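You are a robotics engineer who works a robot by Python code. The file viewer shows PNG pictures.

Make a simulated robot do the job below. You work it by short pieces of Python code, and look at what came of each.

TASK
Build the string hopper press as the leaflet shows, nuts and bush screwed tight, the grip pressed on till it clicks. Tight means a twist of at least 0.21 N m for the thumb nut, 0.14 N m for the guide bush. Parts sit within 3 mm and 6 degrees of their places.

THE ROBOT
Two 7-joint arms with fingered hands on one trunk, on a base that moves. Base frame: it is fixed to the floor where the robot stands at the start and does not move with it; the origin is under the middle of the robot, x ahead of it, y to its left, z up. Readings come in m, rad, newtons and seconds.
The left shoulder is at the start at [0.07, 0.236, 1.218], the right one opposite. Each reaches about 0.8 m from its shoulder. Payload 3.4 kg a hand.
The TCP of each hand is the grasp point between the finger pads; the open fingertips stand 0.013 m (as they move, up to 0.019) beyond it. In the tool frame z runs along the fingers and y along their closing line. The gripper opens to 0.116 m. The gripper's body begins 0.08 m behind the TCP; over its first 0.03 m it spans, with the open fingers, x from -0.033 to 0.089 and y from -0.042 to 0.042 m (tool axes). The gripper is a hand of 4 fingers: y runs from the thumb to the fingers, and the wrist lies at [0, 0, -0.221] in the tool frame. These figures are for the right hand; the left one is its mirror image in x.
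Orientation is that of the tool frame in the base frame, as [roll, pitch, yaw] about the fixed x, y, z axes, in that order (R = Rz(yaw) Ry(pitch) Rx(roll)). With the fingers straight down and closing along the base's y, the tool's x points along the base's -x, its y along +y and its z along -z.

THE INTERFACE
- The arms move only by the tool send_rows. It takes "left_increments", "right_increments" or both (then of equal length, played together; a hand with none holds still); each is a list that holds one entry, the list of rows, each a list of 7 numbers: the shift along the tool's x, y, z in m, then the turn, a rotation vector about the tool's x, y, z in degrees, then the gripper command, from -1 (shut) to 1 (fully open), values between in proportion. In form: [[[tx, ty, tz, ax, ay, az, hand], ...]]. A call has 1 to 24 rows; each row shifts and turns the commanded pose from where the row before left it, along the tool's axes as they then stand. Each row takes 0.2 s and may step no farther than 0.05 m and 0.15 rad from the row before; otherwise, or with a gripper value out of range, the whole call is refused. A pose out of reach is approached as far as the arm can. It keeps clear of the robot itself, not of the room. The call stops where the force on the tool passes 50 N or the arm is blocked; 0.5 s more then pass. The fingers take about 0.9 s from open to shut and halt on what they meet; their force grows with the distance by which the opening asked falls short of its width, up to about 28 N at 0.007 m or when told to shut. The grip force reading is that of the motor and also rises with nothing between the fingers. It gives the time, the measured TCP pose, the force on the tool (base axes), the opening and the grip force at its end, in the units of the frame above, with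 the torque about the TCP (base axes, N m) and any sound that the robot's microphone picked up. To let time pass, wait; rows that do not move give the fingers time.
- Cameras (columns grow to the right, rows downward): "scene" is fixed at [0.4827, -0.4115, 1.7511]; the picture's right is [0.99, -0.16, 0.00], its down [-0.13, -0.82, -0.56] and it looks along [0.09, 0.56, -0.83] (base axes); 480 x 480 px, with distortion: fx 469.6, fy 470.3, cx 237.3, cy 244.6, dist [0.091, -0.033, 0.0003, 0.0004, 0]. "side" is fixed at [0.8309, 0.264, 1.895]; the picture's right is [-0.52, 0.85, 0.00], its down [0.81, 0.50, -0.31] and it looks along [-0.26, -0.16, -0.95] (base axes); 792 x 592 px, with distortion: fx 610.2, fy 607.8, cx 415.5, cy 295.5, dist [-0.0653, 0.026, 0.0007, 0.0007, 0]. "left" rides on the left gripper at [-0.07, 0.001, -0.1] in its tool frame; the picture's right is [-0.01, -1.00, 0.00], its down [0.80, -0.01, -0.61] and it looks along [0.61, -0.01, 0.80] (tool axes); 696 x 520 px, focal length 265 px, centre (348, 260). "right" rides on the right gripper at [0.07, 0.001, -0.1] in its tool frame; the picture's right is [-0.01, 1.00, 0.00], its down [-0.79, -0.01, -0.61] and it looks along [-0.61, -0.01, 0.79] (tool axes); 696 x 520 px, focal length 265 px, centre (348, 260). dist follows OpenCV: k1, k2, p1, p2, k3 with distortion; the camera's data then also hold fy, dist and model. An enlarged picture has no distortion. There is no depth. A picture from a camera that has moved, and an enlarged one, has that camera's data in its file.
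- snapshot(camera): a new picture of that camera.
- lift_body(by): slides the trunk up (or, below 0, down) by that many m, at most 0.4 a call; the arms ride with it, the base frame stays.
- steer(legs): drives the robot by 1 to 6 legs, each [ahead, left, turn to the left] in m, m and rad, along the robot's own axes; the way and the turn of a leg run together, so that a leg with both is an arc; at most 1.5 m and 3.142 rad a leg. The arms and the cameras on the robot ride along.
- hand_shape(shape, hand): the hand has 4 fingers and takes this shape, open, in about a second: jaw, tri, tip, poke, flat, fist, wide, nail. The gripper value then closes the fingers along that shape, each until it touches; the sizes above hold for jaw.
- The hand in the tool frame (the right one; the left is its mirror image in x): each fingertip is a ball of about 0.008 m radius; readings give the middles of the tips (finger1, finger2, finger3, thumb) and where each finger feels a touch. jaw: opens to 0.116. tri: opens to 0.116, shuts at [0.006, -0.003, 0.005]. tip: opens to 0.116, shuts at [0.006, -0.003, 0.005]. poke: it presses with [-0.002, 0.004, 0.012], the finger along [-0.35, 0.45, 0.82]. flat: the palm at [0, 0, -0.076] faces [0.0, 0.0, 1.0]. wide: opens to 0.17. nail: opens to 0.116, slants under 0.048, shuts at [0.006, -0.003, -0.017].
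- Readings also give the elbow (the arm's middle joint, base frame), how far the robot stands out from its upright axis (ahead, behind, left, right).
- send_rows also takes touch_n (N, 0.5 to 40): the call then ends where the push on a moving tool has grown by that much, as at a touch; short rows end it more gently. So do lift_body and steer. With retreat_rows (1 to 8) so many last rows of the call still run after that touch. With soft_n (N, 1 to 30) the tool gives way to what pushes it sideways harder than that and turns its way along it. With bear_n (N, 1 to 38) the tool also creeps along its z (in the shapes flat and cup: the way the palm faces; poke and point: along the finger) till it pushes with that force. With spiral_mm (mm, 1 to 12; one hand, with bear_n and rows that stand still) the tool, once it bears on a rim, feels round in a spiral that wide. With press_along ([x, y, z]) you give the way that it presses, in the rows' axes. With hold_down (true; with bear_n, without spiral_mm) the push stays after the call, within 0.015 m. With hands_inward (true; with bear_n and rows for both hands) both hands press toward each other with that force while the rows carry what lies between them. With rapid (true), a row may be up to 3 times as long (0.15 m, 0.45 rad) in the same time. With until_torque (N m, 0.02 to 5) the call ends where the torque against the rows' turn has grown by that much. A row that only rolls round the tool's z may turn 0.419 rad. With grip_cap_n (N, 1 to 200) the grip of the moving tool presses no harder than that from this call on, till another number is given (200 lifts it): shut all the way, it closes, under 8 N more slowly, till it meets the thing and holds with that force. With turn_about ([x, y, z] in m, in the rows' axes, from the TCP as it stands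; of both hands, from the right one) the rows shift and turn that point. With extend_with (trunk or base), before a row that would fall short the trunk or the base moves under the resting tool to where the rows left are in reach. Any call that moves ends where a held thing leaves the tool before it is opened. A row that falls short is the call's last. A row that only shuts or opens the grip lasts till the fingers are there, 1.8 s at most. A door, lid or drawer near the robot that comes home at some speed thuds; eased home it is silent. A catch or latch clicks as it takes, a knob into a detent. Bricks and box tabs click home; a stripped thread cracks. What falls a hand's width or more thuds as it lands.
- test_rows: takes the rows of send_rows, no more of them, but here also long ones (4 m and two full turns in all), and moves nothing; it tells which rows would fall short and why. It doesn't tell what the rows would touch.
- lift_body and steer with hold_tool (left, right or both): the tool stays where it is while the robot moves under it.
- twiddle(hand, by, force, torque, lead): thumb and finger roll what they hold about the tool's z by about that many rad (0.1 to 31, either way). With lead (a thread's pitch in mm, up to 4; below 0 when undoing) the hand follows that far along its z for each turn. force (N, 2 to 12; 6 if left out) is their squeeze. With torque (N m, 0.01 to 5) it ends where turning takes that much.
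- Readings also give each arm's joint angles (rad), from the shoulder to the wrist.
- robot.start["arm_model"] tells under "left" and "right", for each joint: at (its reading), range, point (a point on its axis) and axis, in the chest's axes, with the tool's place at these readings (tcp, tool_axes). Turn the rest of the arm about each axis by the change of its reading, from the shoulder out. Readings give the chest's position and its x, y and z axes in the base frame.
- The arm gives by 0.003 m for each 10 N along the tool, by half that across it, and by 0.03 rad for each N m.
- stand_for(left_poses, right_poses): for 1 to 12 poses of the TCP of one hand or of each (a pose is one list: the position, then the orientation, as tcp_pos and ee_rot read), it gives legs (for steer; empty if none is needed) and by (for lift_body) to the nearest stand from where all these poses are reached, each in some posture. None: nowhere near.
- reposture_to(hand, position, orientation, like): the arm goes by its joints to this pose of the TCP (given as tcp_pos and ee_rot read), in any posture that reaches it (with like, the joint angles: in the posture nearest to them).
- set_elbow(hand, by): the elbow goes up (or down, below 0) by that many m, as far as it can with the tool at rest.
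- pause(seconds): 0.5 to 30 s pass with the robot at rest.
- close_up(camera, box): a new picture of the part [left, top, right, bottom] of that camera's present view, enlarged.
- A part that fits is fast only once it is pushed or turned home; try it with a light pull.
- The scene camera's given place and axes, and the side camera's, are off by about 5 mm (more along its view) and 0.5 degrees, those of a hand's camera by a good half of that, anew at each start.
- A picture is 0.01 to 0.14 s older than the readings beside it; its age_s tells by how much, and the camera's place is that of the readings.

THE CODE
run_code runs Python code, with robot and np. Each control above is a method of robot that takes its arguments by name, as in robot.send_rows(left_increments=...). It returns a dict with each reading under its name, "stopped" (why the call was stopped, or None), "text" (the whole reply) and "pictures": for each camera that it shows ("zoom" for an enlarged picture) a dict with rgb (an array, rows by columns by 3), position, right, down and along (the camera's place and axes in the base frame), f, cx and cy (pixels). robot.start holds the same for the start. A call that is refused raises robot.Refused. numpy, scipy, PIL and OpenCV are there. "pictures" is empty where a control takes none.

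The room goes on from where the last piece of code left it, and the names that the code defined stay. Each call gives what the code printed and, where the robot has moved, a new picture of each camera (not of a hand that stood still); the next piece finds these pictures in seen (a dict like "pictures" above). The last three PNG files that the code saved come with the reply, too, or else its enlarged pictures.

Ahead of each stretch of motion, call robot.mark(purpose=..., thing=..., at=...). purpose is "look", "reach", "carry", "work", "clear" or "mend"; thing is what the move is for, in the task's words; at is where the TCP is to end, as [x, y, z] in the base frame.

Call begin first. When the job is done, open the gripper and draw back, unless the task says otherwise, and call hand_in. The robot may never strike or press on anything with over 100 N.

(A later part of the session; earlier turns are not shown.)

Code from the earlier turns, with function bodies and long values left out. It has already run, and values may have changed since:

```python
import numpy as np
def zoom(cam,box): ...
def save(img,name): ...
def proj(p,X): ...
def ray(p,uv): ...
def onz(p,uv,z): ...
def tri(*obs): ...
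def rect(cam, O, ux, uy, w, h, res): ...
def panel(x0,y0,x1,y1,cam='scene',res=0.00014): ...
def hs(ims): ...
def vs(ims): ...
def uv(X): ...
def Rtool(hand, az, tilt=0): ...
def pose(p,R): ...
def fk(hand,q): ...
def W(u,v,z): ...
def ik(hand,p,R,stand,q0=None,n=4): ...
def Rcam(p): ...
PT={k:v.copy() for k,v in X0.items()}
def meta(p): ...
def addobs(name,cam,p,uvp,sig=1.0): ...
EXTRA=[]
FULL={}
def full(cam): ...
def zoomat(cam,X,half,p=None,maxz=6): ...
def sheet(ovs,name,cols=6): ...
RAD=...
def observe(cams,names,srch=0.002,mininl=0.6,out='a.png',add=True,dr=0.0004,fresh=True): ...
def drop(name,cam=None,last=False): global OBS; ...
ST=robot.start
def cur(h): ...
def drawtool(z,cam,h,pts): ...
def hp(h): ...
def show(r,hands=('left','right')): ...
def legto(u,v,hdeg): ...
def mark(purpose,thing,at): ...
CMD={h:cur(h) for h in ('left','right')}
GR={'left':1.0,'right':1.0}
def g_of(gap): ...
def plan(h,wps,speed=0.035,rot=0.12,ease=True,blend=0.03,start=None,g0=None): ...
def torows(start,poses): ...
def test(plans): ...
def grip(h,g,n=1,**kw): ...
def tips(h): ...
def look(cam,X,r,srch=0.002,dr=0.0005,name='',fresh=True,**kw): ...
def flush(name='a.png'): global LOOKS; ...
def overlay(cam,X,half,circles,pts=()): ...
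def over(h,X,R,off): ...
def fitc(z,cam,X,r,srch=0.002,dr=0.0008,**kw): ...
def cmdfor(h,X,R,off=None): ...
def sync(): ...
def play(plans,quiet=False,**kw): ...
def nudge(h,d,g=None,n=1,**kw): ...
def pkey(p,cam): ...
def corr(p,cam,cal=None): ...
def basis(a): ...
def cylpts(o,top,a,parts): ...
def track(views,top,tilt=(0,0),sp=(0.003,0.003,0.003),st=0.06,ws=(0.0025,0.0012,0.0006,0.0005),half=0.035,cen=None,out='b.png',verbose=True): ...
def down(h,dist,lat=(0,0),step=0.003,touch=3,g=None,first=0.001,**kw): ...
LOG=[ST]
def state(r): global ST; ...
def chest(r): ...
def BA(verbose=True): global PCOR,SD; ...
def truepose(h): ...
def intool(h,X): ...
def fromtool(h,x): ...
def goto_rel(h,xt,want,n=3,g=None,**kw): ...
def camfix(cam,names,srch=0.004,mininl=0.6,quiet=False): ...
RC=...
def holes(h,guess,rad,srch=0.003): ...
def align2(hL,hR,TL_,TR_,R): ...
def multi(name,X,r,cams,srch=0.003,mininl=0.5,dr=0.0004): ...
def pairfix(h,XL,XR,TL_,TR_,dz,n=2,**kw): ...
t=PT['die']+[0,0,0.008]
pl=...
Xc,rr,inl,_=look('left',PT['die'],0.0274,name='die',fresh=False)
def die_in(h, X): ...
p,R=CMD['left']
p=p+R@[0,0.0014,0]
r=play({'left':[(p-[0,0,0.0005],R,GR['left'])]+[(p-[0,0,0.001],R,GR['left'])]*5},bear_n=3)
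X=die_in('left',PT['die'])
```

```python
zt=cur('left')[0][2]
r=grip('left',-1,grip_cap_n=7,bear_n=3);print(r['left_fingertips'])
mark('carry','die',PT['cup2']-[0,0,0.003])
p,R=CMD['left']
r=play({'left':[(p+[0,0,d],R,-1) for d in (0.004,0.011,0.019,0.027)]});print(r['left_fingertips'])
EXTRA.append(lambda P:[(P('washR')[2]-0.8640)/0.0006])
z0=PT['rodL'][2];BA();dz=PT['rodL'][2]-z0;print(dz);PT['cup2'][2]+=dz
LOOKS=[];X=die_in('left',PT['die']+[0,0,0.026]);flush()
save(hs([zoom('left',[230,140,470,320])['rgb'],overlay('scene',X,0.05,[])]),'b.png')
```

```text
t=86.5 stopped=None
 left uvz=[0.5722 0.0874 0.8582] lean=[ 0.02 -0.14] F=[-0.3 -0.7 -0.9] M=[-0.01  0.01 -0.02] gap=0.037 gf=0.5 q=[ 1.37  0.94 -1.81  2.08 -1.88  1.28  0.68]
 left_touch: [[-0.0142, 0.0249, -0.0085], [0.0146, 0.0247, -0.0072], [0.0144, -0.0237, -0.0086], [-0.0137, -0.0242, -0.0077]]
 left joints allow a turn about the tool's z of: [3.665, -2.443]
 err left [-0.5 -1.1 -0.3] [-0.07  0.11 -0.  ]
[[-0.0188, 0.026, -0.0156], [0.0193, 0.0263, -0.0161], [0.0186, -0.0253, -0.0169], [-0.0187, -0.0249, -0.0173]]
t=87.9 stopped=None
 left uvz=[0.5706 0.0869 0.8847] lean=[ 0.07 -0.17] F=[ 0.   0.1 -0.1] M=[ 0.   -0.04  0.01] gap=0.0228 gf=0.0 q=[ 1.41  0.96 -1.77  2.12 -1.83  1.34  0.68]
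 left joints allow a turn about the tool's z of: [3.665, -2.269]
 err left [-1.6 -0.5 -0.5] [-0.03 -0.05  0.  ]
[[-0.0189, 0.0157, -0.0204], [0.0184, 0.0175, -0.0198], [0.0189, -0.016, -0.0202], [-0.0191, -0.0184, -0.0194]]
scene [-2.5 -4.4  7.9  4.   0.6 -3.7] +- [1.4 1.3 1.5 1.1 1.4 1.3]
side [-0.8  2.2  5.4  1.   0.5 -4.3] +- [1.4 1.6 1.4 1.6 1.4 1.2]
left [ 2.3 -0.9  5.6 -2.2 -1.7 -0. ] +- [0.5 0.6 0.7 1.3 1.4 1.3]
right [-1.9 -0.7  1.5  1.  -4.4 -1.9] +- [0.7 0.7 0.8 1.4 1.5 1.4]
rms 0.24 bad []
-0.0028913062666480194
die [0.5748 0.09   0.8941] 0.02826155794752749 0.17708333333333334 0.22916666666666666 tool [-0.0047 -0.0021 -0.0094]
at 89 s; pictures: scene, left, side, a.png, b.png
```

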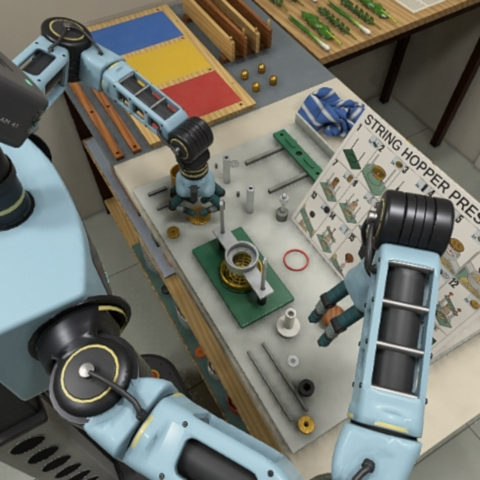

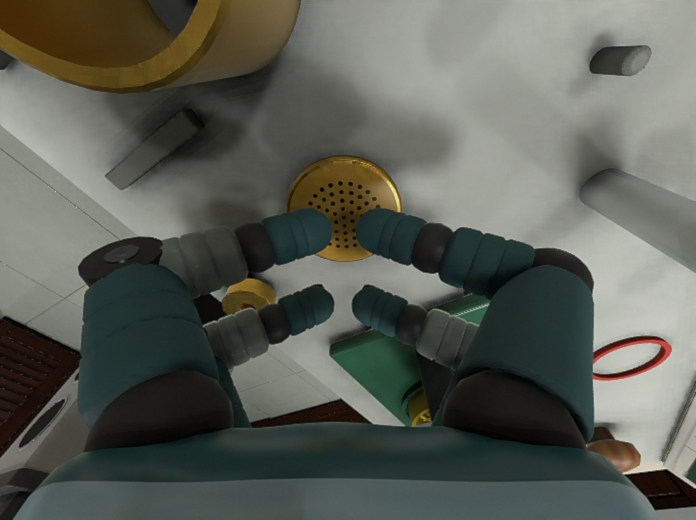

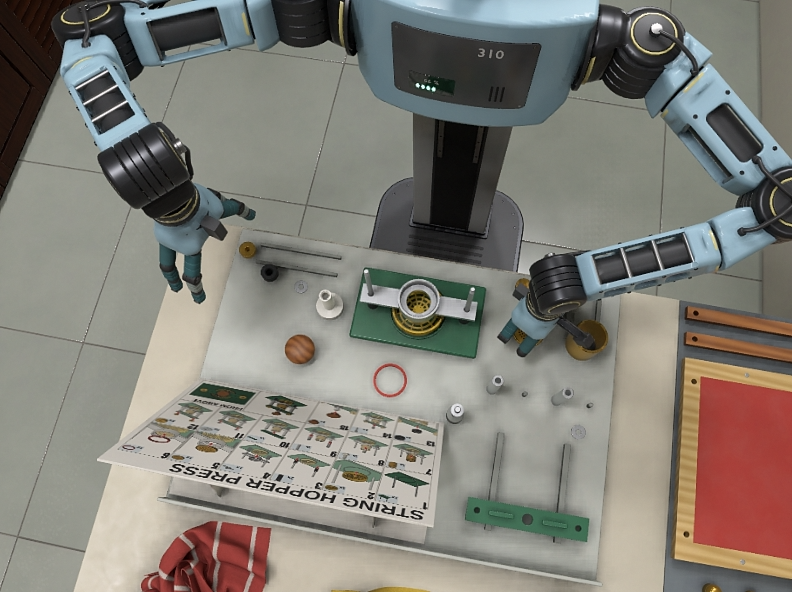

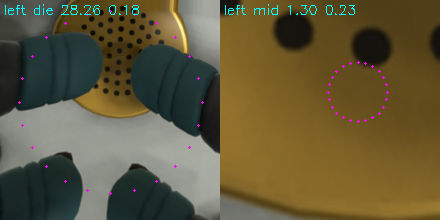

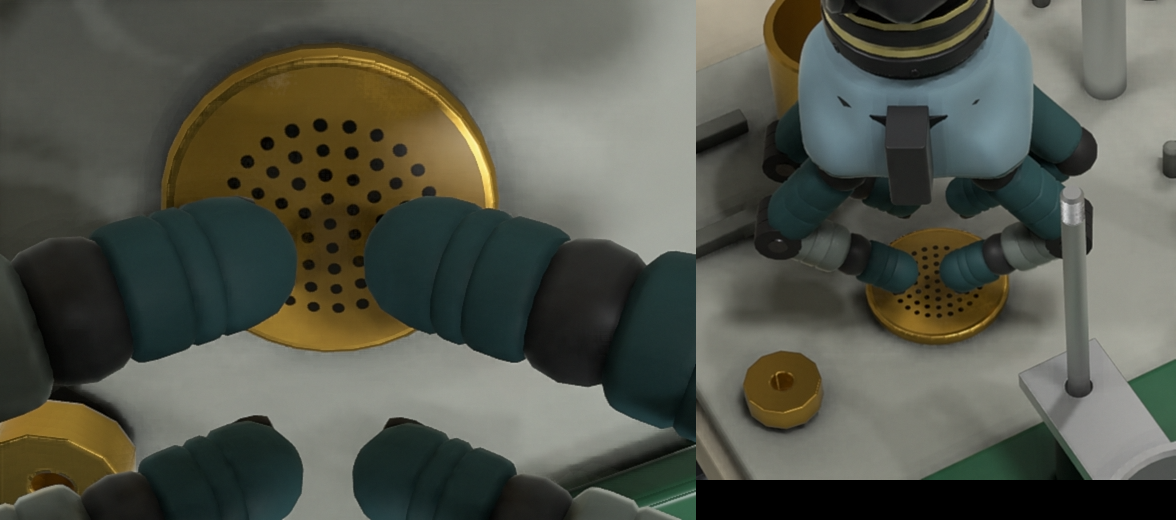

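```python
mark('mend','die',PT['die']+[0,0,0.008])
nudge('left',[0,0,0.012],g=g_of(0.06),n=2,quiet=True,grip_cap_n=12)
r=state(robot.hand_shape(shape='jaw',hand='left'));sync();GR['left']=1.0
LOOKS=[];X=die_in('left',PT['die']);print(uv(PT['die']))
goto_rel('left',intool('left',X),[0,0,0.0115],n=4,g=g_of(0.054));print(ST['left_fingertips'])
X=die_in('left',PT['die']);flush()
```

```text
die [0.5728 0.0891 0.8681] 0.028577065194217485 0.2604166666666667 1.0 tool [-0.002   0.0001  0.028 ]
[0.5722 0.0875 0.8681]
t=91.8 stopped=None
 left uvz=[0.5736 0.0885 0.8809] lean=[ 0.02 -0.14] F=[ 0.3 -0.2 -0.8] M=[-0.02  0.02  0.02] gap=0.0576 gf=0.1 q=[ 1.4   0.96 -1.77  2.1  -1.84  1.33  0.67]
 left joints allow a turn about the tool's z of: [3.665, -2.269]
 err left [ 0.8 -0.7  1.3] [0. 0. 0.]
[[-0.0193, 0.0366, 0.0044], [0.0191, 0.0372, 0.0053], [0.0191, -0.0371, 0.0049], [-0.019, -0.036, 0.0053]]
die [0.5747 0.0917 0.8681] 0.02825435106636977 0.3125 1.0 tool [-0.0034  0.0006  0.0128]
at 92 s; pictures: scene, left, side, a.png
```

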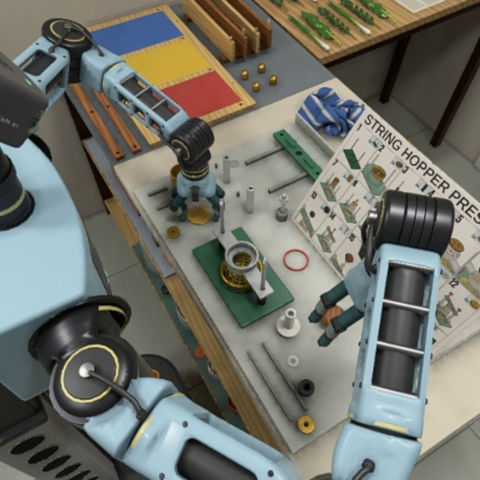

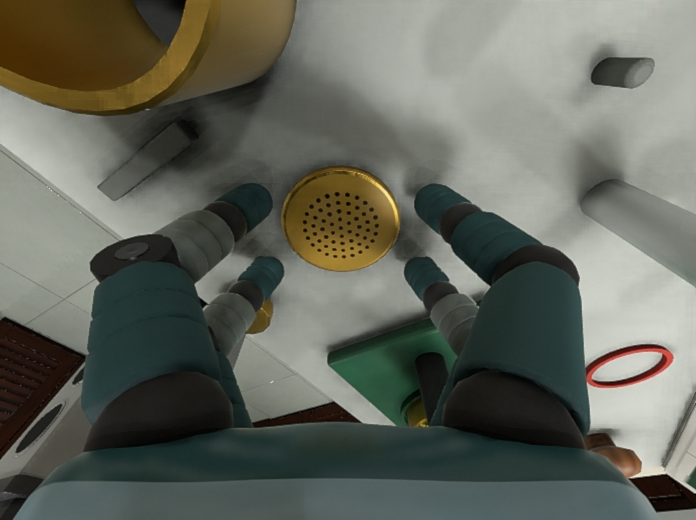

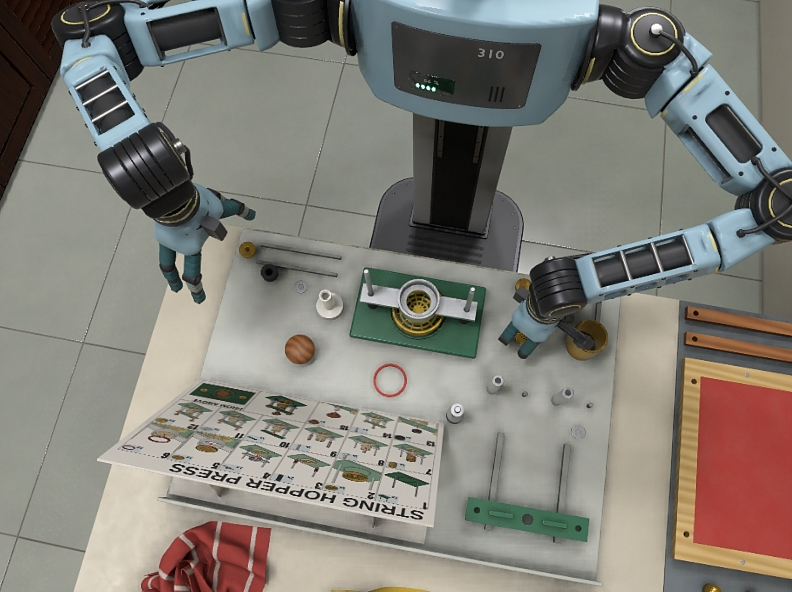

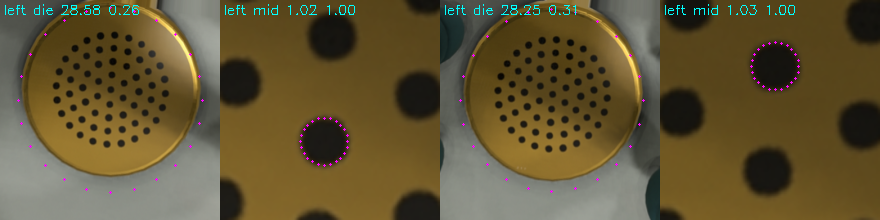

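```python
def die_in(h,X,srch=0.003):
    X1,rr,inl,_=look(h,X,0.0277,name='die',srch=srch,dr=0.0008)
    X2,r2,i2,o=look(h,X1,0.001,name='mid',srch=0.0012,dr=0.0002,fresh=False);print('die',h,uv(X1),uv(X2),round(rr,4),round(inl,2),i2,intool(h,X2) if h in('left','right') else '');return X2,o
LOOKS=[];X,o1=die_in('left',PT['die'],0.01);X2,o2=die_in('scene',X,0.006);print(tri(o1,o2),uv(tri(o1,o2)[0]));flush()
save(overlay('scene',X,0.05,[]),'b.png')
```

```text
die left [0.5751 0.0925 0.8681] [0.5747 0.0917 0.8681] 0.0277 0.79 1.0 [-0.0034  0.0006  0.0128]
die scene [0.5739 0.0904 0.8681] [0.5738 0.0909 0.8681] 0.0278 0.64 1.0 
(array([0.502 , 0.2935, 0.8672]), [0.0002, 0.0002]) [0.5743 0.0914 0.8672]
at 92 s; pictures: a.png, b.png
```

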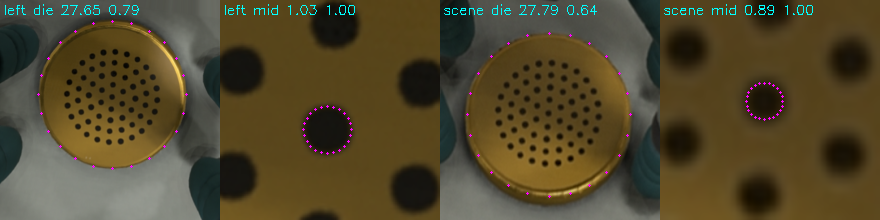

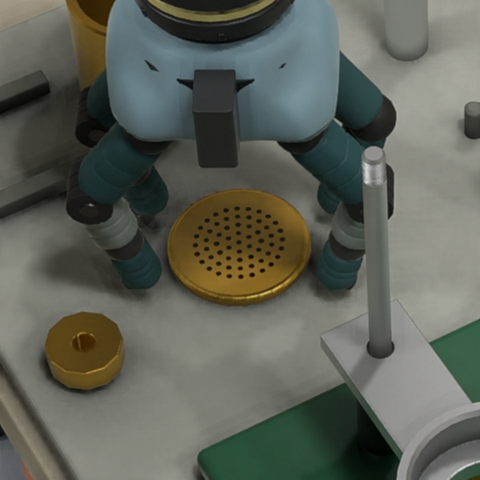

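```python
p,R=CMD['left'];p=p+R@[-0.0028,0.0004,0]
r=play({'left':[(p-[0,0,0.001],R,g_of(0.054))]+[(p-[0,0,0.002],R,g_of(0.054))]*4},bear_n=2);print(r['left_fingertips'])
r=grip('left',-1,grip_cap_n=10);print(r['left_fingertips'])
LOOKS=[];X,o=die_in('left',X);flush()
save(hs([zoom('left',[230,140,470,320])['rgb'],overlay('scene',X,0.05,[])]),'b.png')
```

```text
t=93.0 stopped=None
 left uvz=[0.575  0.0912 0.8761] lean=[ 0.02 -0.14] F=[-0.1  0.  -0.4] M=[0.03 0.01 0.01] gap=0.0539 gf=0.0 q=[ 1.39  0.96 -1.77  2.1  -1.85  1.32  0.66]
 left_mean force: [0.13, -0.07, -0.07]
 right_mean force: [-0.17, -0.12, 0.47]
 left joints allow a turn about the tool's z of: [3.665, -2.443]
 err left [ 0.3  0.2 -2.8] [0. 0. 0.]
[[-0.0183, 0.0348, 0.0054], [0.0194, 0.035, 0.0037], [0.0189, -0.0353, 0.0047], [-0.0184, -0.0349, 0.0047]]
t=94.4 stopped=None
 left uvz=[0.5741 0.0912 0.8768] lean=[ 0.13 -0.07] F=[-0.9  0.5  4.5] M=[ 0.    0.   -0.03] gap=0.0308 gf=6.1 q=[ 1.39  0.96 -1.77  2.1  -1.84  1.32  0.66]
 left_mean force: [-0.1, 0.07, 1.49]
 left_touch: [[-0.0159, 0.0219, 0.0119], [0.0166, 0.022, 0.0115], [0.0156, -0.0228, 0.0124], [-0.0158, -0.0214, 0.0109]]
 right_mean force: [0.14, 0.03, 0.22]
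 left joints allow a turn about the tool's z of: [3.665, -2.443]
 err left [-0.9 -0.1  0.7] [ 0.07 -0.11  0.  ]
[[-0.0197, 0.0225, 0.0038], [0.0189, 0.024, 0.0034], [0.0187, -0.0228, 0.0041], [-0.0185, -0.0222, 0.0037]]
die left [0.5746 0.0926 0.8681] [0.5741 0.0919 0.8681] 0.028 0.45 1.0 [-0.0006  0.0003  0.0087]
at 94 s; pictures: scene, left, side, a.png, b.png
```

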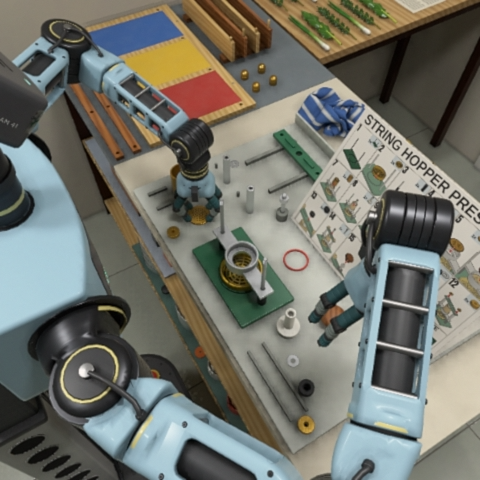

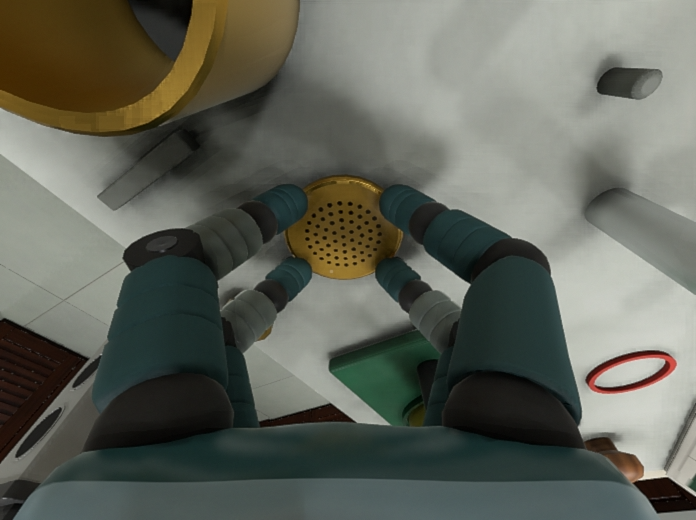

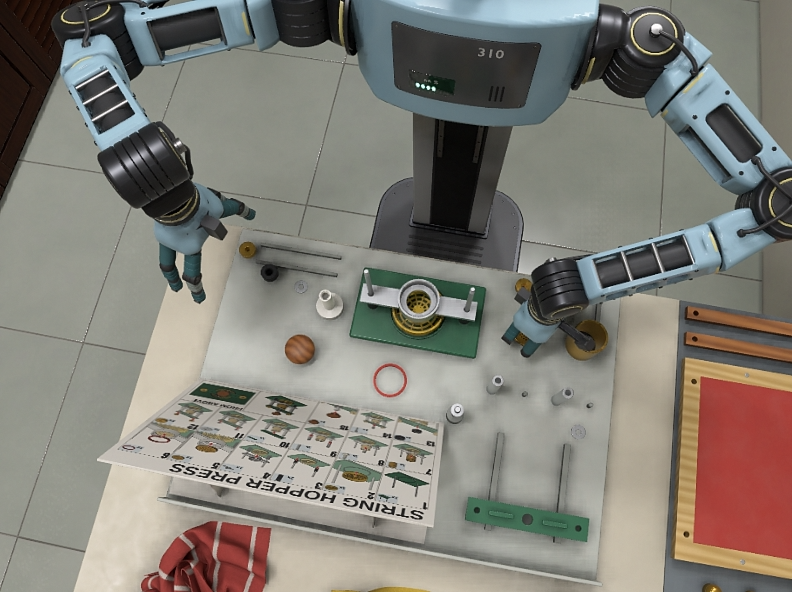

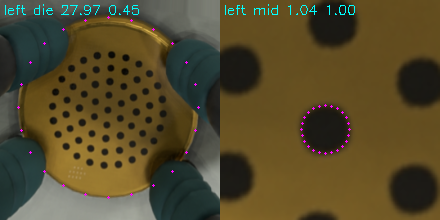

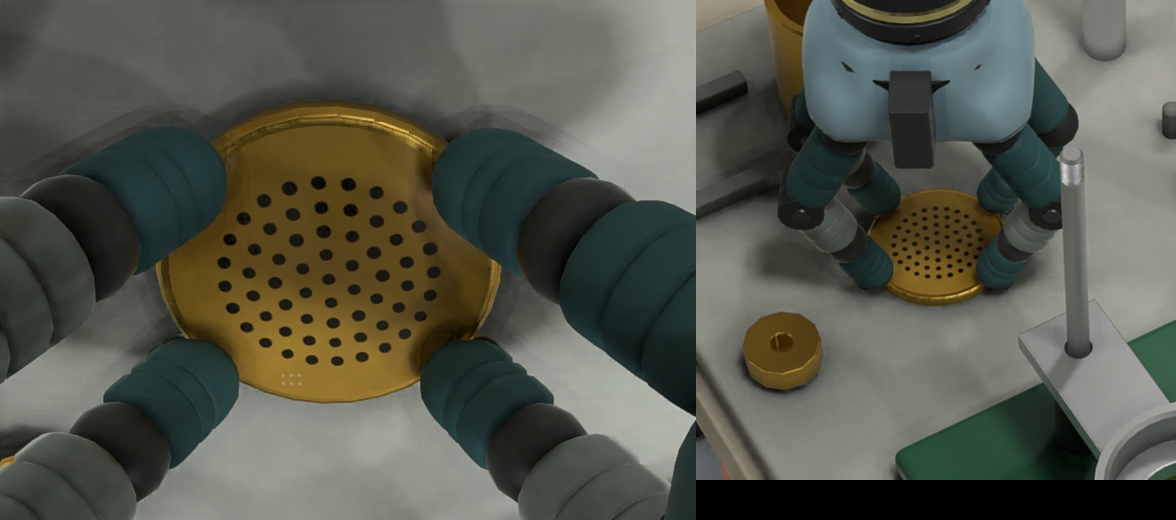

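```python
mark('carry','die',PT['cup2']+[0,0,0.014])
p,R=CMD['left']
r=play({'left':[(p+[0,0,d],R,-1) for d in (0.001,0.003,0.008,0.015,0.015,0.015)]});print(r['left_fingertips'])
LOOKS=[];X1,o1=die_in('left',X+[0,0,0.013],0.006);X2,o2=die_in('scene',X1,0.006);Xt=tri(o1,o2)[0];print(uv(Xt),intool('left',Xt));flush()
save(hs([zoom('left',[230,140,470,320])['rgb'],overlay('scene',X1,0.05,[])]),'b.png')
```

```text
t=96.0 stopped=None
 left uvz=[0.5758 0.0917 0.8895] lean=[ 0.02 -0.14] F=[-0.4 -0.5 -0.9] M=[-0.02  0.02 -0.02] gap=0.0302 gf=9.6 q=[ 1.41  0.97 -1.75  2.12 -1.82  1.35  0.66]
 left_mean force: [-0.1, 0.27, -0.73]
 left_touch: [[-0.0146, 0.0234, 0.0128], [0.0147, 0.0236, 0.0124], [0.0149, -0.0239, 0.013], [-0.0152, -0.0219, 0.0136]]
 right_mean force: [-0.18, 0.01, -0.18]
 left joints allow a turn about the tool's z of: [3.665, -2.269]
 err left [ 1.7  0.5 -2.3] [-0.07  0.11 -0.  ]
[[-0.0195, 0.023, 0.004], [0.0198, 0.0234, 0.0041], [0.0187, -0.0228, 0.0041], [-0.0186, -0.0214, 0.0033]]
die left [0.5762 0.0922 0.8811] [0.5757 0.0915 0.8811] 0.0277 0.46 1.0 [ 0.0002 -0.      0.0084]
die scene [0.5741 0.0894 0.8811] [0.5745 0.0907 0.8811] 0.0271 0.48 1.0 
[0.5751 0.0912 0.8802] [0.0008 0.0004 0.0093]
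at 96 s; pictures: scene, left, side, a.png, b.png
```

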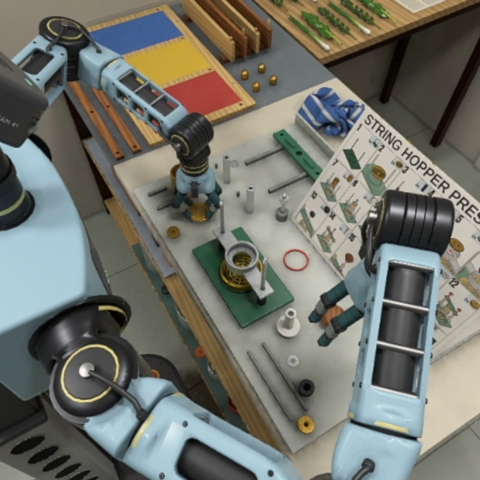

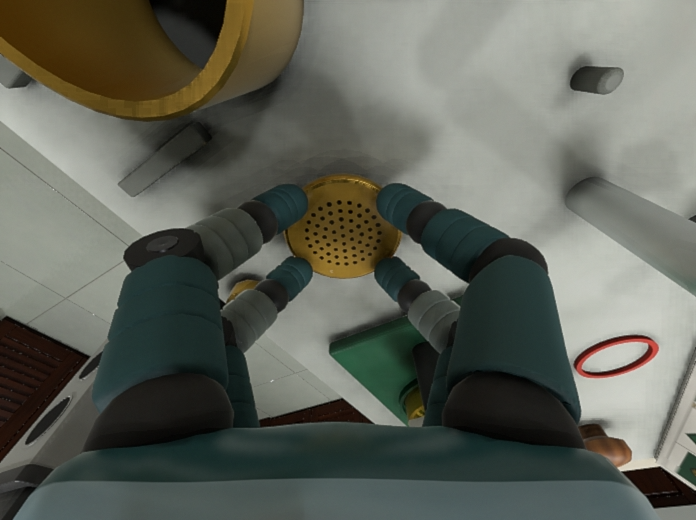

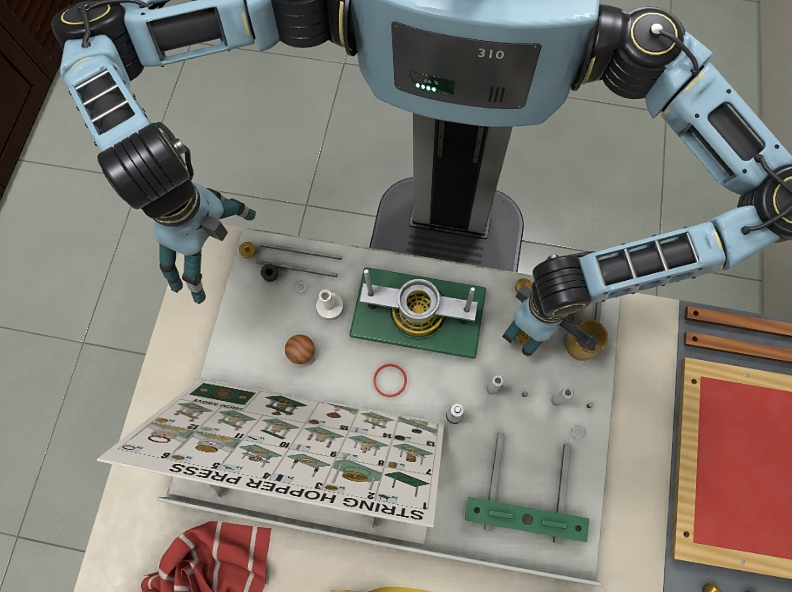

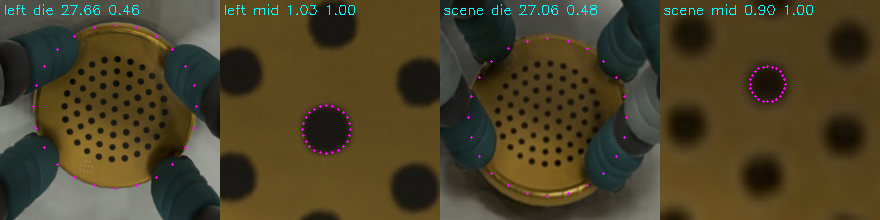

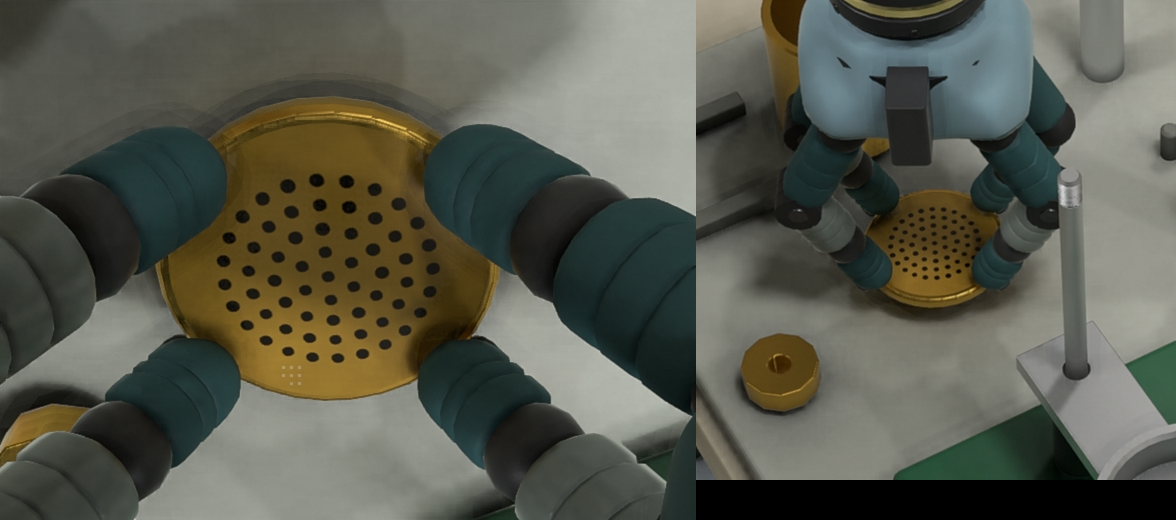

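```python
hd=np.array([0.0003,0.0002,0.0093]);p0,R0=CMD['left']
goal=PT['cup2']+[0,0,0.0057+0.005]-RC@hd
pl=plan('left',[(np.r_[p0[:2],1.075],RC),(np.r_[goal[:2],1.075],),(goal+[0,0,0.03],),(goal,)],blend=0.03,speed=0.028)
r=play({'left':pl})
LOOKS=[];camfix('left',['ring']);camfix('right',['piston','washR','ring','bush']);LOOKS=[]
X1,o1=die_in('left',fromtool('left',hd));X2,o2=die_in('scene',X1);X3,o3=die_in('side',X1);Xt,e=tri(o1,o2);print(uv(Xt),e,intool('left',Xt),'off',uv(Xt-PT['cup2']));flush()
save(hs([overlay(c,X1-[0,0,0.005],0.05,[(PT['cup2'],0.0308)]) for c in('left','scene','right')]),'b.png')
```

```text
t=97.7 stopped=stopped in row 7 (left hand): the held thing left the tool; the commanded pose is now the measured one
 left uvz=[0.5729 0.0938 1.0163] lean=[ 0.17 -0.23] F=[-0.9  0.2  0.1] M=[0.01 0.03 0.02] gap=0.0092 gf=0.0 q=[ 1.63  1.02 -1.56  2.2  -1.52  1.59  0.65]
 left joints allow a turn about the tool's z of: [3.665, -2.269]
 stopped in row 7 (left hand): the held thing left the tool; the commanded pose is now the measured one
 err left [ -3.7 197.1  47.7] [-0.23 -0.17 -0.1 ]
camfix: nothing
camfix right ['piston', 'washR', 'ring'] shift uvz [ 0.4 -0.5 -0.7] rot [ 0.1 -0.6 -0.1] res mm 0.13
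die left [0.5697 0.094  1.007 ] [0.57   0.0925 1.007 ] 0.0282 0.16 0.17708333333333334 [0.0026 0.002  0.0093]
die scene [0.574 0.094 1.007] [0.5731 0.0939 1.007 ] 0.028 0.22 0.5520833333333334 
die side [0.5663 0.091  1.007 ] [0.5654 0.0902 1.007 ] 0.0271 0.15 0 
[0.5716 0.093  1.0087] [0.0011, 0.0011] [0.0013 0.0008 0.0076] off [-0.0047  0.1964  0.0601]
at 98 s; pictures: scene, left, side, a.png, b.png
```

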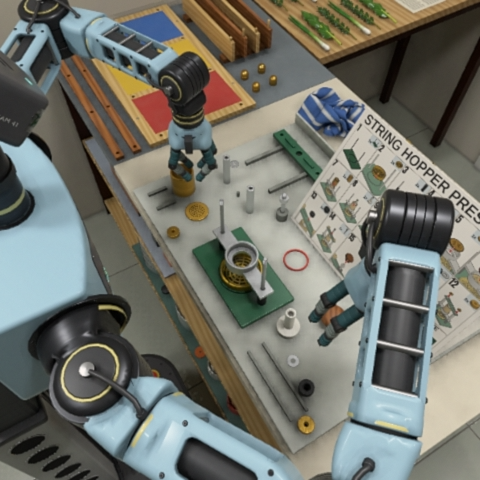

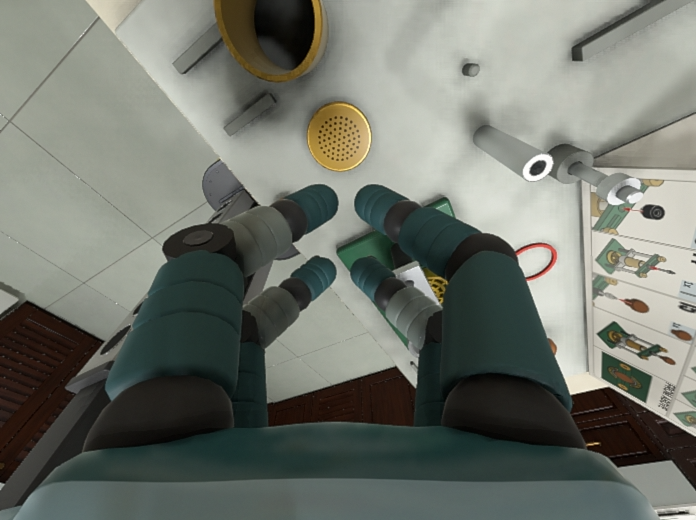

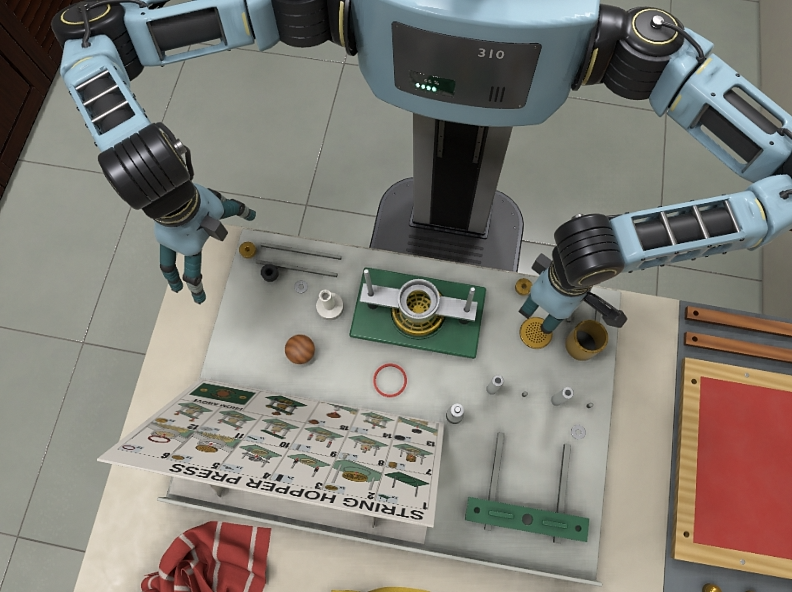

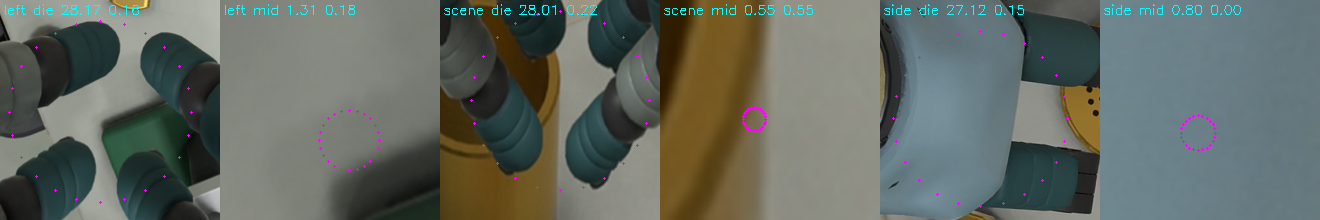

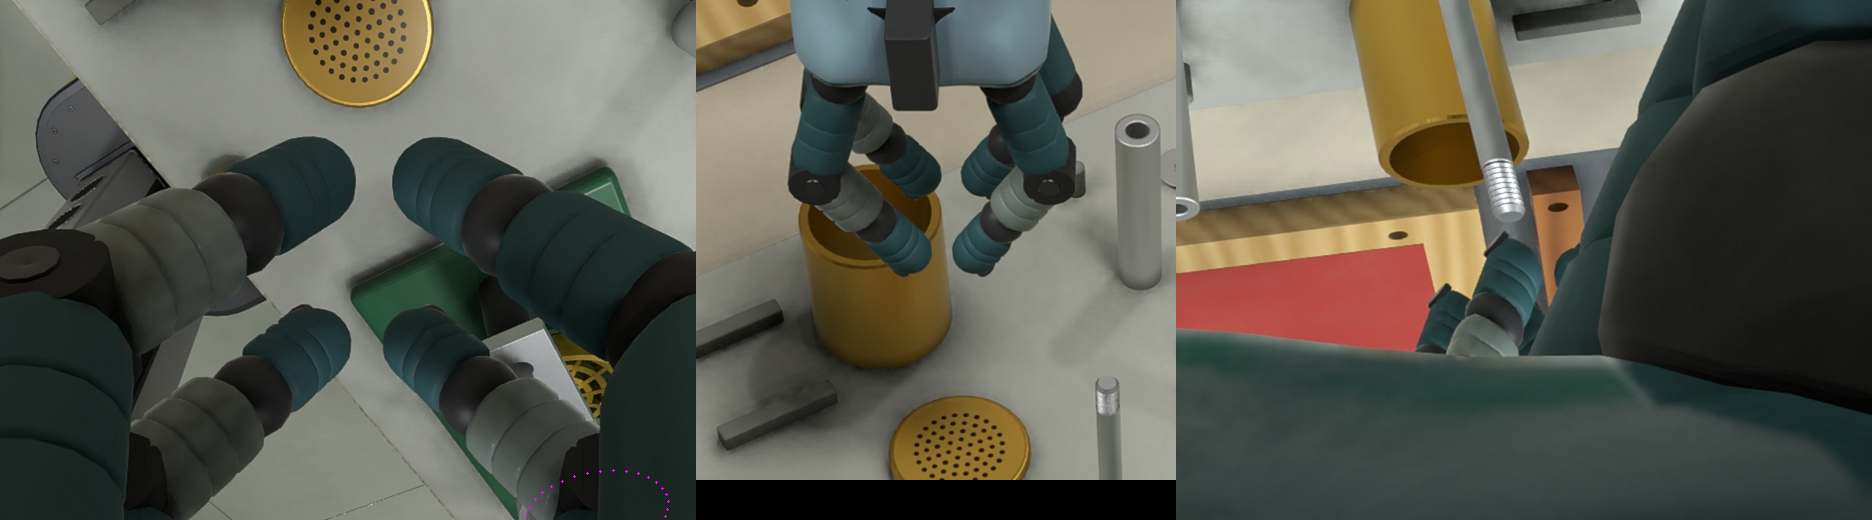

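```python
for r in LOG[1:]:
    if 'left_touch' in r:
        T=r['left_touch'];F=np.array(r['left_fingertips'])
        print(r['time'],r['left_shape'],r['left_finger_gap'],r['left_grasp_force'],[np.round((np.array(t)-f)*1000*[np.sign(f[0]),np.sign(f[1]),1],1).tolist() for t,f in zip(T,F) if t is not None and not isinstance(t,str)],np.round(np.abs(F[:,1])*1000,1),np.round(F[:,2]*1000,1))
p,R=cur('left');camfix('right',['piston','washR','ring'])
tp=[fromtool('left',t) for t in ST['left_fingertips']]
save(hs([overlay('right',np.mean(tp,0),0.02,[],tp),overlay('scene',np.mean(tp,0),0.02,[],tp)]),'a.png')
save(overlay('left',np.mean(tp,0),0.026,[],tp),'b.png')
```

```text
39.9 tri 0.0172 10.4 [[-1.5, -5.3, 0.4], [-1.6, -5.3, -0.8]] [14.4  5.6  4.8 16.3] [2.5 0.1 1.6 4.7]
40.5 tri 0.0172 9.7 [[-0.6, -6.0, 0.3], [-2.0, -6.0, -0.6]] [14.4  5.6  4.8 16.3] [2.5 0.1 1.6 4.7]
49.4 tri 0.0107 8.3 [[1.2, -7.7, -1.4], [2.1, -8.1, -0.4]] [17.3  6.8  7.8 16.9] [5.6 5.1 5.1 5.1]
52.7 tri 0.0092 9.9 [[1.6, -5.3, -0.3], [0.7, -5.2, -0.6]] [15.9  4.6  5.4 13.6] [4.2 4.5 3.6 5.1]
54.8 tri 0.0098 9.8 [[2.0, -5.0, -0.4], [0.7, -4.5, -1.2]] [15.1  4.6  5.4 13.6] [4.4 4.5 3.6 5.1]
57.5 tri 0.0098 10.3 [[1.6, -4.4, -0.5], [1.0, -4.6, -1.3]] [15.1  4.6  5.4 13.6] [4.4 4.5 3.6 5.1]
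65.7 tri 0.0523 17.8 [[-2.8, -4.2, -0.6], [-3.0, -4.2, -0.8], [-3.4, -4.1, 1.0], [-1.7, -5.0, 0.2]] [35.6 35.2 33.3 33.2] [5.6 5.8 4.8 3.9]
69.9 tri 0.0515 18.2 [[-3.7, -4.8, -0.4], [-3.7, -3.9, -1.0], [-2.4, -3.9, 0.0], [-1.6, -4.6, -0.3]] [35.6 35.2 32.6 33.2] [5.6 5.8 3.9 3.9]
70.8 tri 0.0515 17.5 [[-2.8, -4.9, -1.0], [-3.0, -3.9, -1.4], [-2.5, -3.6, 0.1], [-1.8, -5.3, 0.7]] [35.6 35.2 32.6 33.2] [5.6 5.8 3.9 3.9]
72.8 tri 0.051 18.0 [[-3.6, -4.7, -0.6], [-4.2, -4.4, -1.3], [-2.9, -3.1, 0.4], [-2.0, -5.3, 0.2]] [35.6 35.2 32.6 33.2] [5.6 5.8 3.9 3.9]
78.3 tri 0.051 17.9 [[-3.7, -4.2, -0.3], [-2.9, -4.0, -0.5], [-1.8, -3.6, 0.1], [-2.3, -4.7, 0.7]] [35.6 35.2 32.6 33.2] [5.6 5.8 3.9 3.9]
85.7 nail 0.0495 0.0 [[0.2, 0.2, 9.5], [-0.8, -0.2, 9.0], [-1.2, -0.2, 9.2], [-4.6, -0.7, 10.2]] [30.  30.1 30.6 30.3] [-12.2 -13.  -12.  -12.6]
86.5 nail 0.037 0.5 [[-4.6, -1.1, 7.1], [-4.7, -1.6, 8.9], [-4.2, -1.6, 8.3], [-5.0, -0.7, 9.6]] [26.  26.3 25.3 24.9] [-15.6 -16.1 -16.9 -17.3]
94.4 jaw 0.0308 6.1 [[-3.8, -0.6, 8.1], [-2.3, -2.0, 8.1], [-3.1, -0.0, 8.3], [-2.7, -0.8, 7.2]] [22.5 24.  22.8 22.2] [3.8 3.4 4.1 3.7]
96.0 jaw 0.0302 9.6 [[-4.9, 0.4, 8.8], [-5.1, 0.2, 8.3], [-3.8, 1.1, 8.9], [-3.4, 0.5, 10.3]] [23.  23.4 22.8 21.4] [4.  4.1 4.1 3.3]
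camfix right ['piston', 'washR', 'ring'] shift uvz [ 0.4 -0.5 -0.7] rot [ 0.  -0.6 -0.1] res mm 0.13
at 98 s; pictures: a.png, b.png
```

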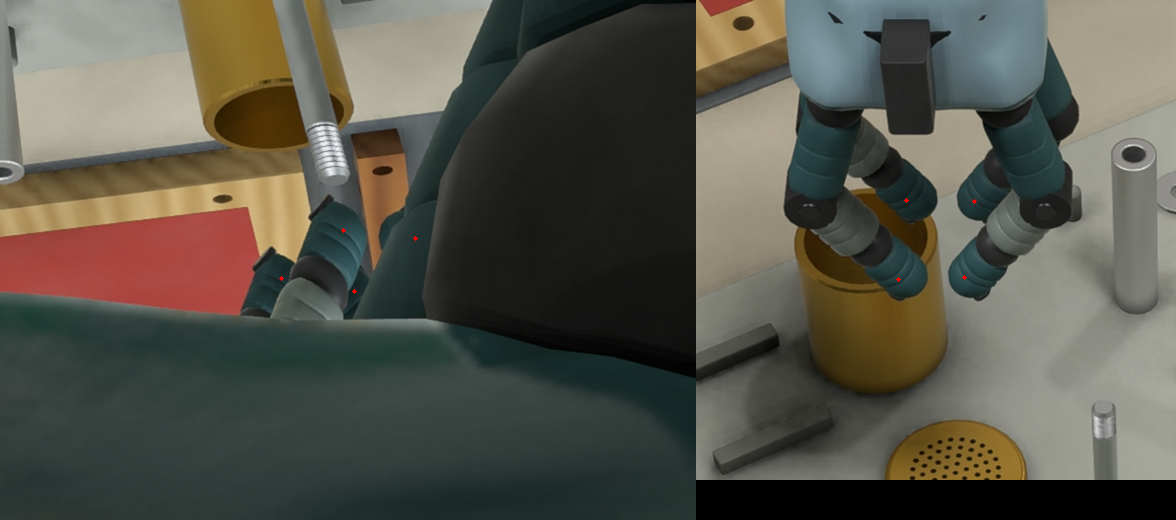

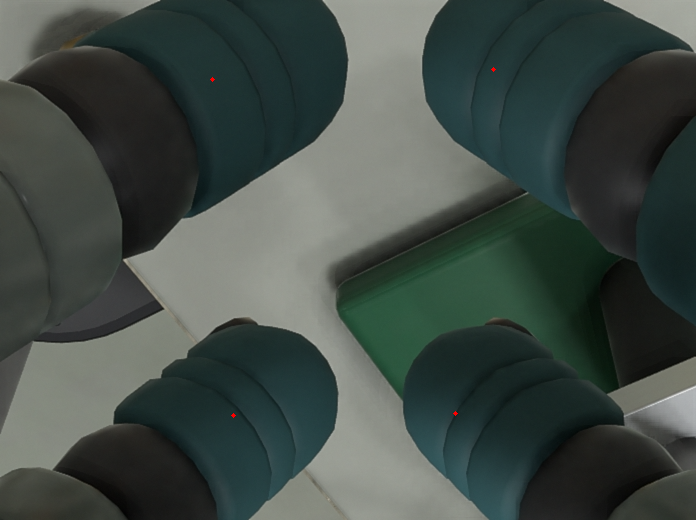

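```python
for n in ('die',): RAD.pop(n,None)
LOOKS=[];full('left');g=onz(corr(FULL['left'],'left'),(339,136),0.8672)
X1,o1=die_in('left',g,0.005);X2,o2=die_in('scene',X1,0.004);XD,e=tri(o1,o2);print(uv(XD),e)
mark('mend','die',XD-[0,0,0.012])
r=state(robot.hand_shape(shape='nail',hand='left'));sync();GR['left']=1.0
t=XD+[0,0,-0.002]
r=play({'left':plan('left',[(t+[0,0,0.06],RC,g_of(0.052)),(t,)],speed=0.03)},grip_cap_n=12);print(r['left_fingertips'])
X1,o1=die_in('left',XD);X2,o2=die_in('scene',X1);Xt,e=tri(o1,o2);print(uv(Xt),intool('left',Xt));flush()
```

```text
die left [0.576  0.1049 0.8672] [0.5758 0.1045 0.8672] 0.0281 0.98 1.0 [-0.011   0.0036  0.1491]
die scene [0.5747 0.104  0.8672] [0.5749 0.1043 0.8672] 0.0277 0.76 1.0 
[0.5754 0.1046 0.8666] [0.0003, 0.0003]
t=100.9 stopped=None
 left uvz=[0.5763 0.1036 0.8651] lean=[ 0.25 -0.21] F=[ 0.3 -0.3  0. ] M=[ 0.03  0.01 -0.01] gap=0.051 gf=0.1 q=[ 1.33  1.   -1.75  2.08 -1.88  1.3   0.61]
 left joints allow a turn about the tool's z of: [3.665, -2.443]
 err left [ 1.  -1.   0.5] [-0.21 -0.25 -0.22]
[[-0.019, 0.0285, -0.0098], [0.0189, 0.0268, -0.0107], [0.0186, -0.0283, -0.0111], [-0.0193, -0.0289, -0.0123]]
die left [0.5784 0.1045 0.8666] [0.5784 0.1043 0.8666] 0.0275 0.56 1.0 [-0.0017 -0.0014 -0.0015]
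die scene [0.5778 0.1048 0.8666] [0.5776 0.1056 0.8666] 0.0277 0.49 1.0 
[0.578  0.1049 0.8671] [-0.002  -0.0008 -0.002 ]
at 101 s; pictures: scene, left, side, a.png
```

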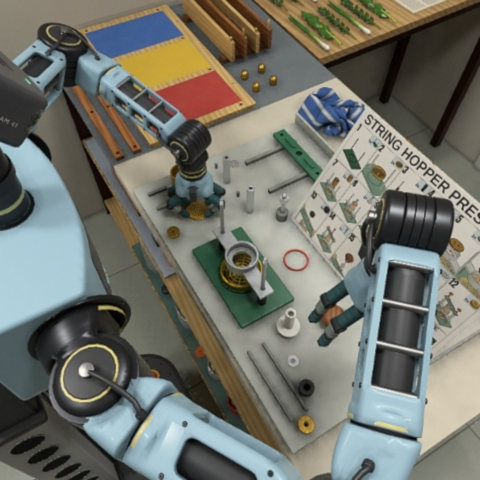

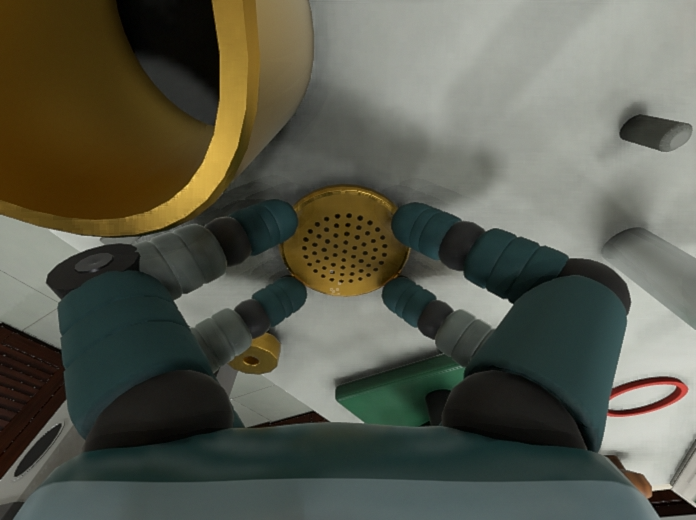

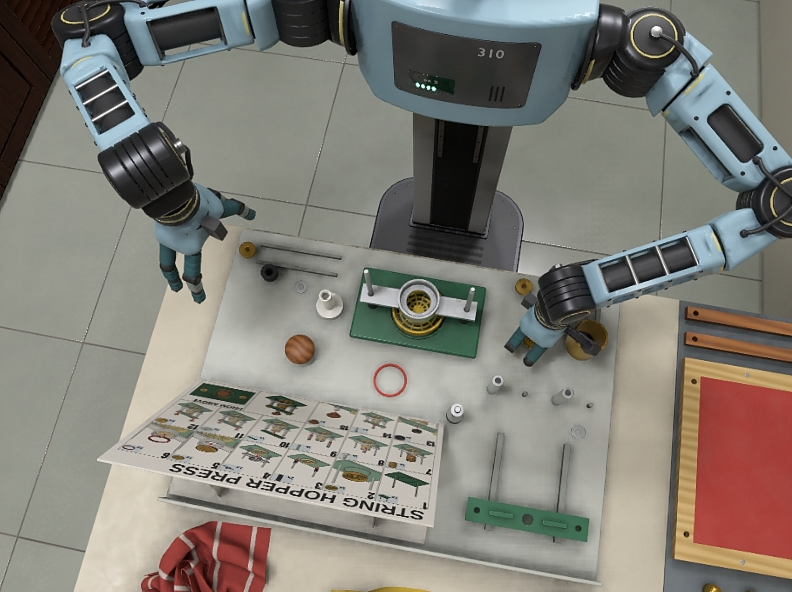

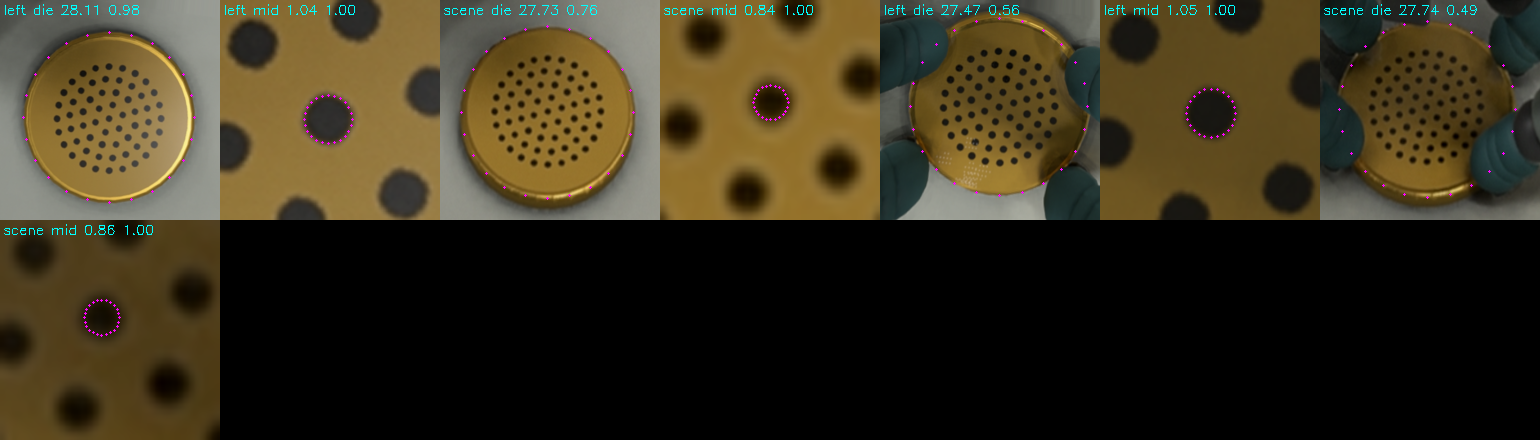

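```python
s=robot.snapshot(camera='left');print(s['text']);print(list(s.keys()))
tp=[fromtool('left',t) for t in ST['left_fingertips']]
save(hs([overlay('left',Xt,0.045,[],tp),overlay('scene',Xt,0.04,[],tp)]),'a.png')
print(ST['text'])
```

```text
taken
['stopped', 'text', 'taken', 'pictures']
time: 100.9
left_tcp_pos: [0.4995, 0.3056, 0.8651]
left_ee_rot: [-3.136, -0.001, -1.727]
left_force: [0.4, -0.2, 0.0]
left_moment: [0.02, 0.02, -0.01]
left_finger_gap: 0.051
left_grasp_force: 0.1
left_shape: nail
left_fingertips: [[-0.019, 0.0285, -0.0098], [0.0189, 0.0268, -0.0107], [0.0186, -0.0283, -0.0111], [-0.0193, -0.0289, -0.0123]]
left_joint angles: [1.326, 0.997, -1.747, 2.08, -1.885, 1.304, 0.614]
left_elbow: [0.2672, 0.4883, 1.1758]
right_tcp_pos: [0.7073, -0.136, 1.1254]
right_ee_rot: [3.139, 0.0, -1.463]
right_force: [0.0, 0.4, -0.3]
right_moment: [-0.04, 0.02, 0.01]
right_finger_gap: 0.1147
right_grasp_force: 0.1
right_shape: jaw
right_fingertips: [[0.0193, 0.0654, 0.0036], [-0.0197, 0.0657, 0.0045], [-0.0191, -0.0657, 0.0044], [0.0178, -0.0664, 0.0036]]
right_joint angles: [1.681, 1.162, -1.29, 1.93, -1.388, 1.909, 1.066]
right_elbow: [0.5679, -0.3901, 1.2442]
left joints allow a turn about the tool's z of: [3.665, -2.443]
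trunk travel left (down, up): [-0.725, 0.215]
robot x, y, heading: [0.2097, -0.0175, 0.37]
stands out: [0.503, 0.263, 0.516, 0.546]
chest position: [0.2125, -0.0163, 1.2189]
chest axes: [[0.9334, 0.3588, -0.0024], [-0.3588, 0.9334, 0.0003], [0.0023, 0.0006, 1.0]]
at 101 s; pictures: a.png
```

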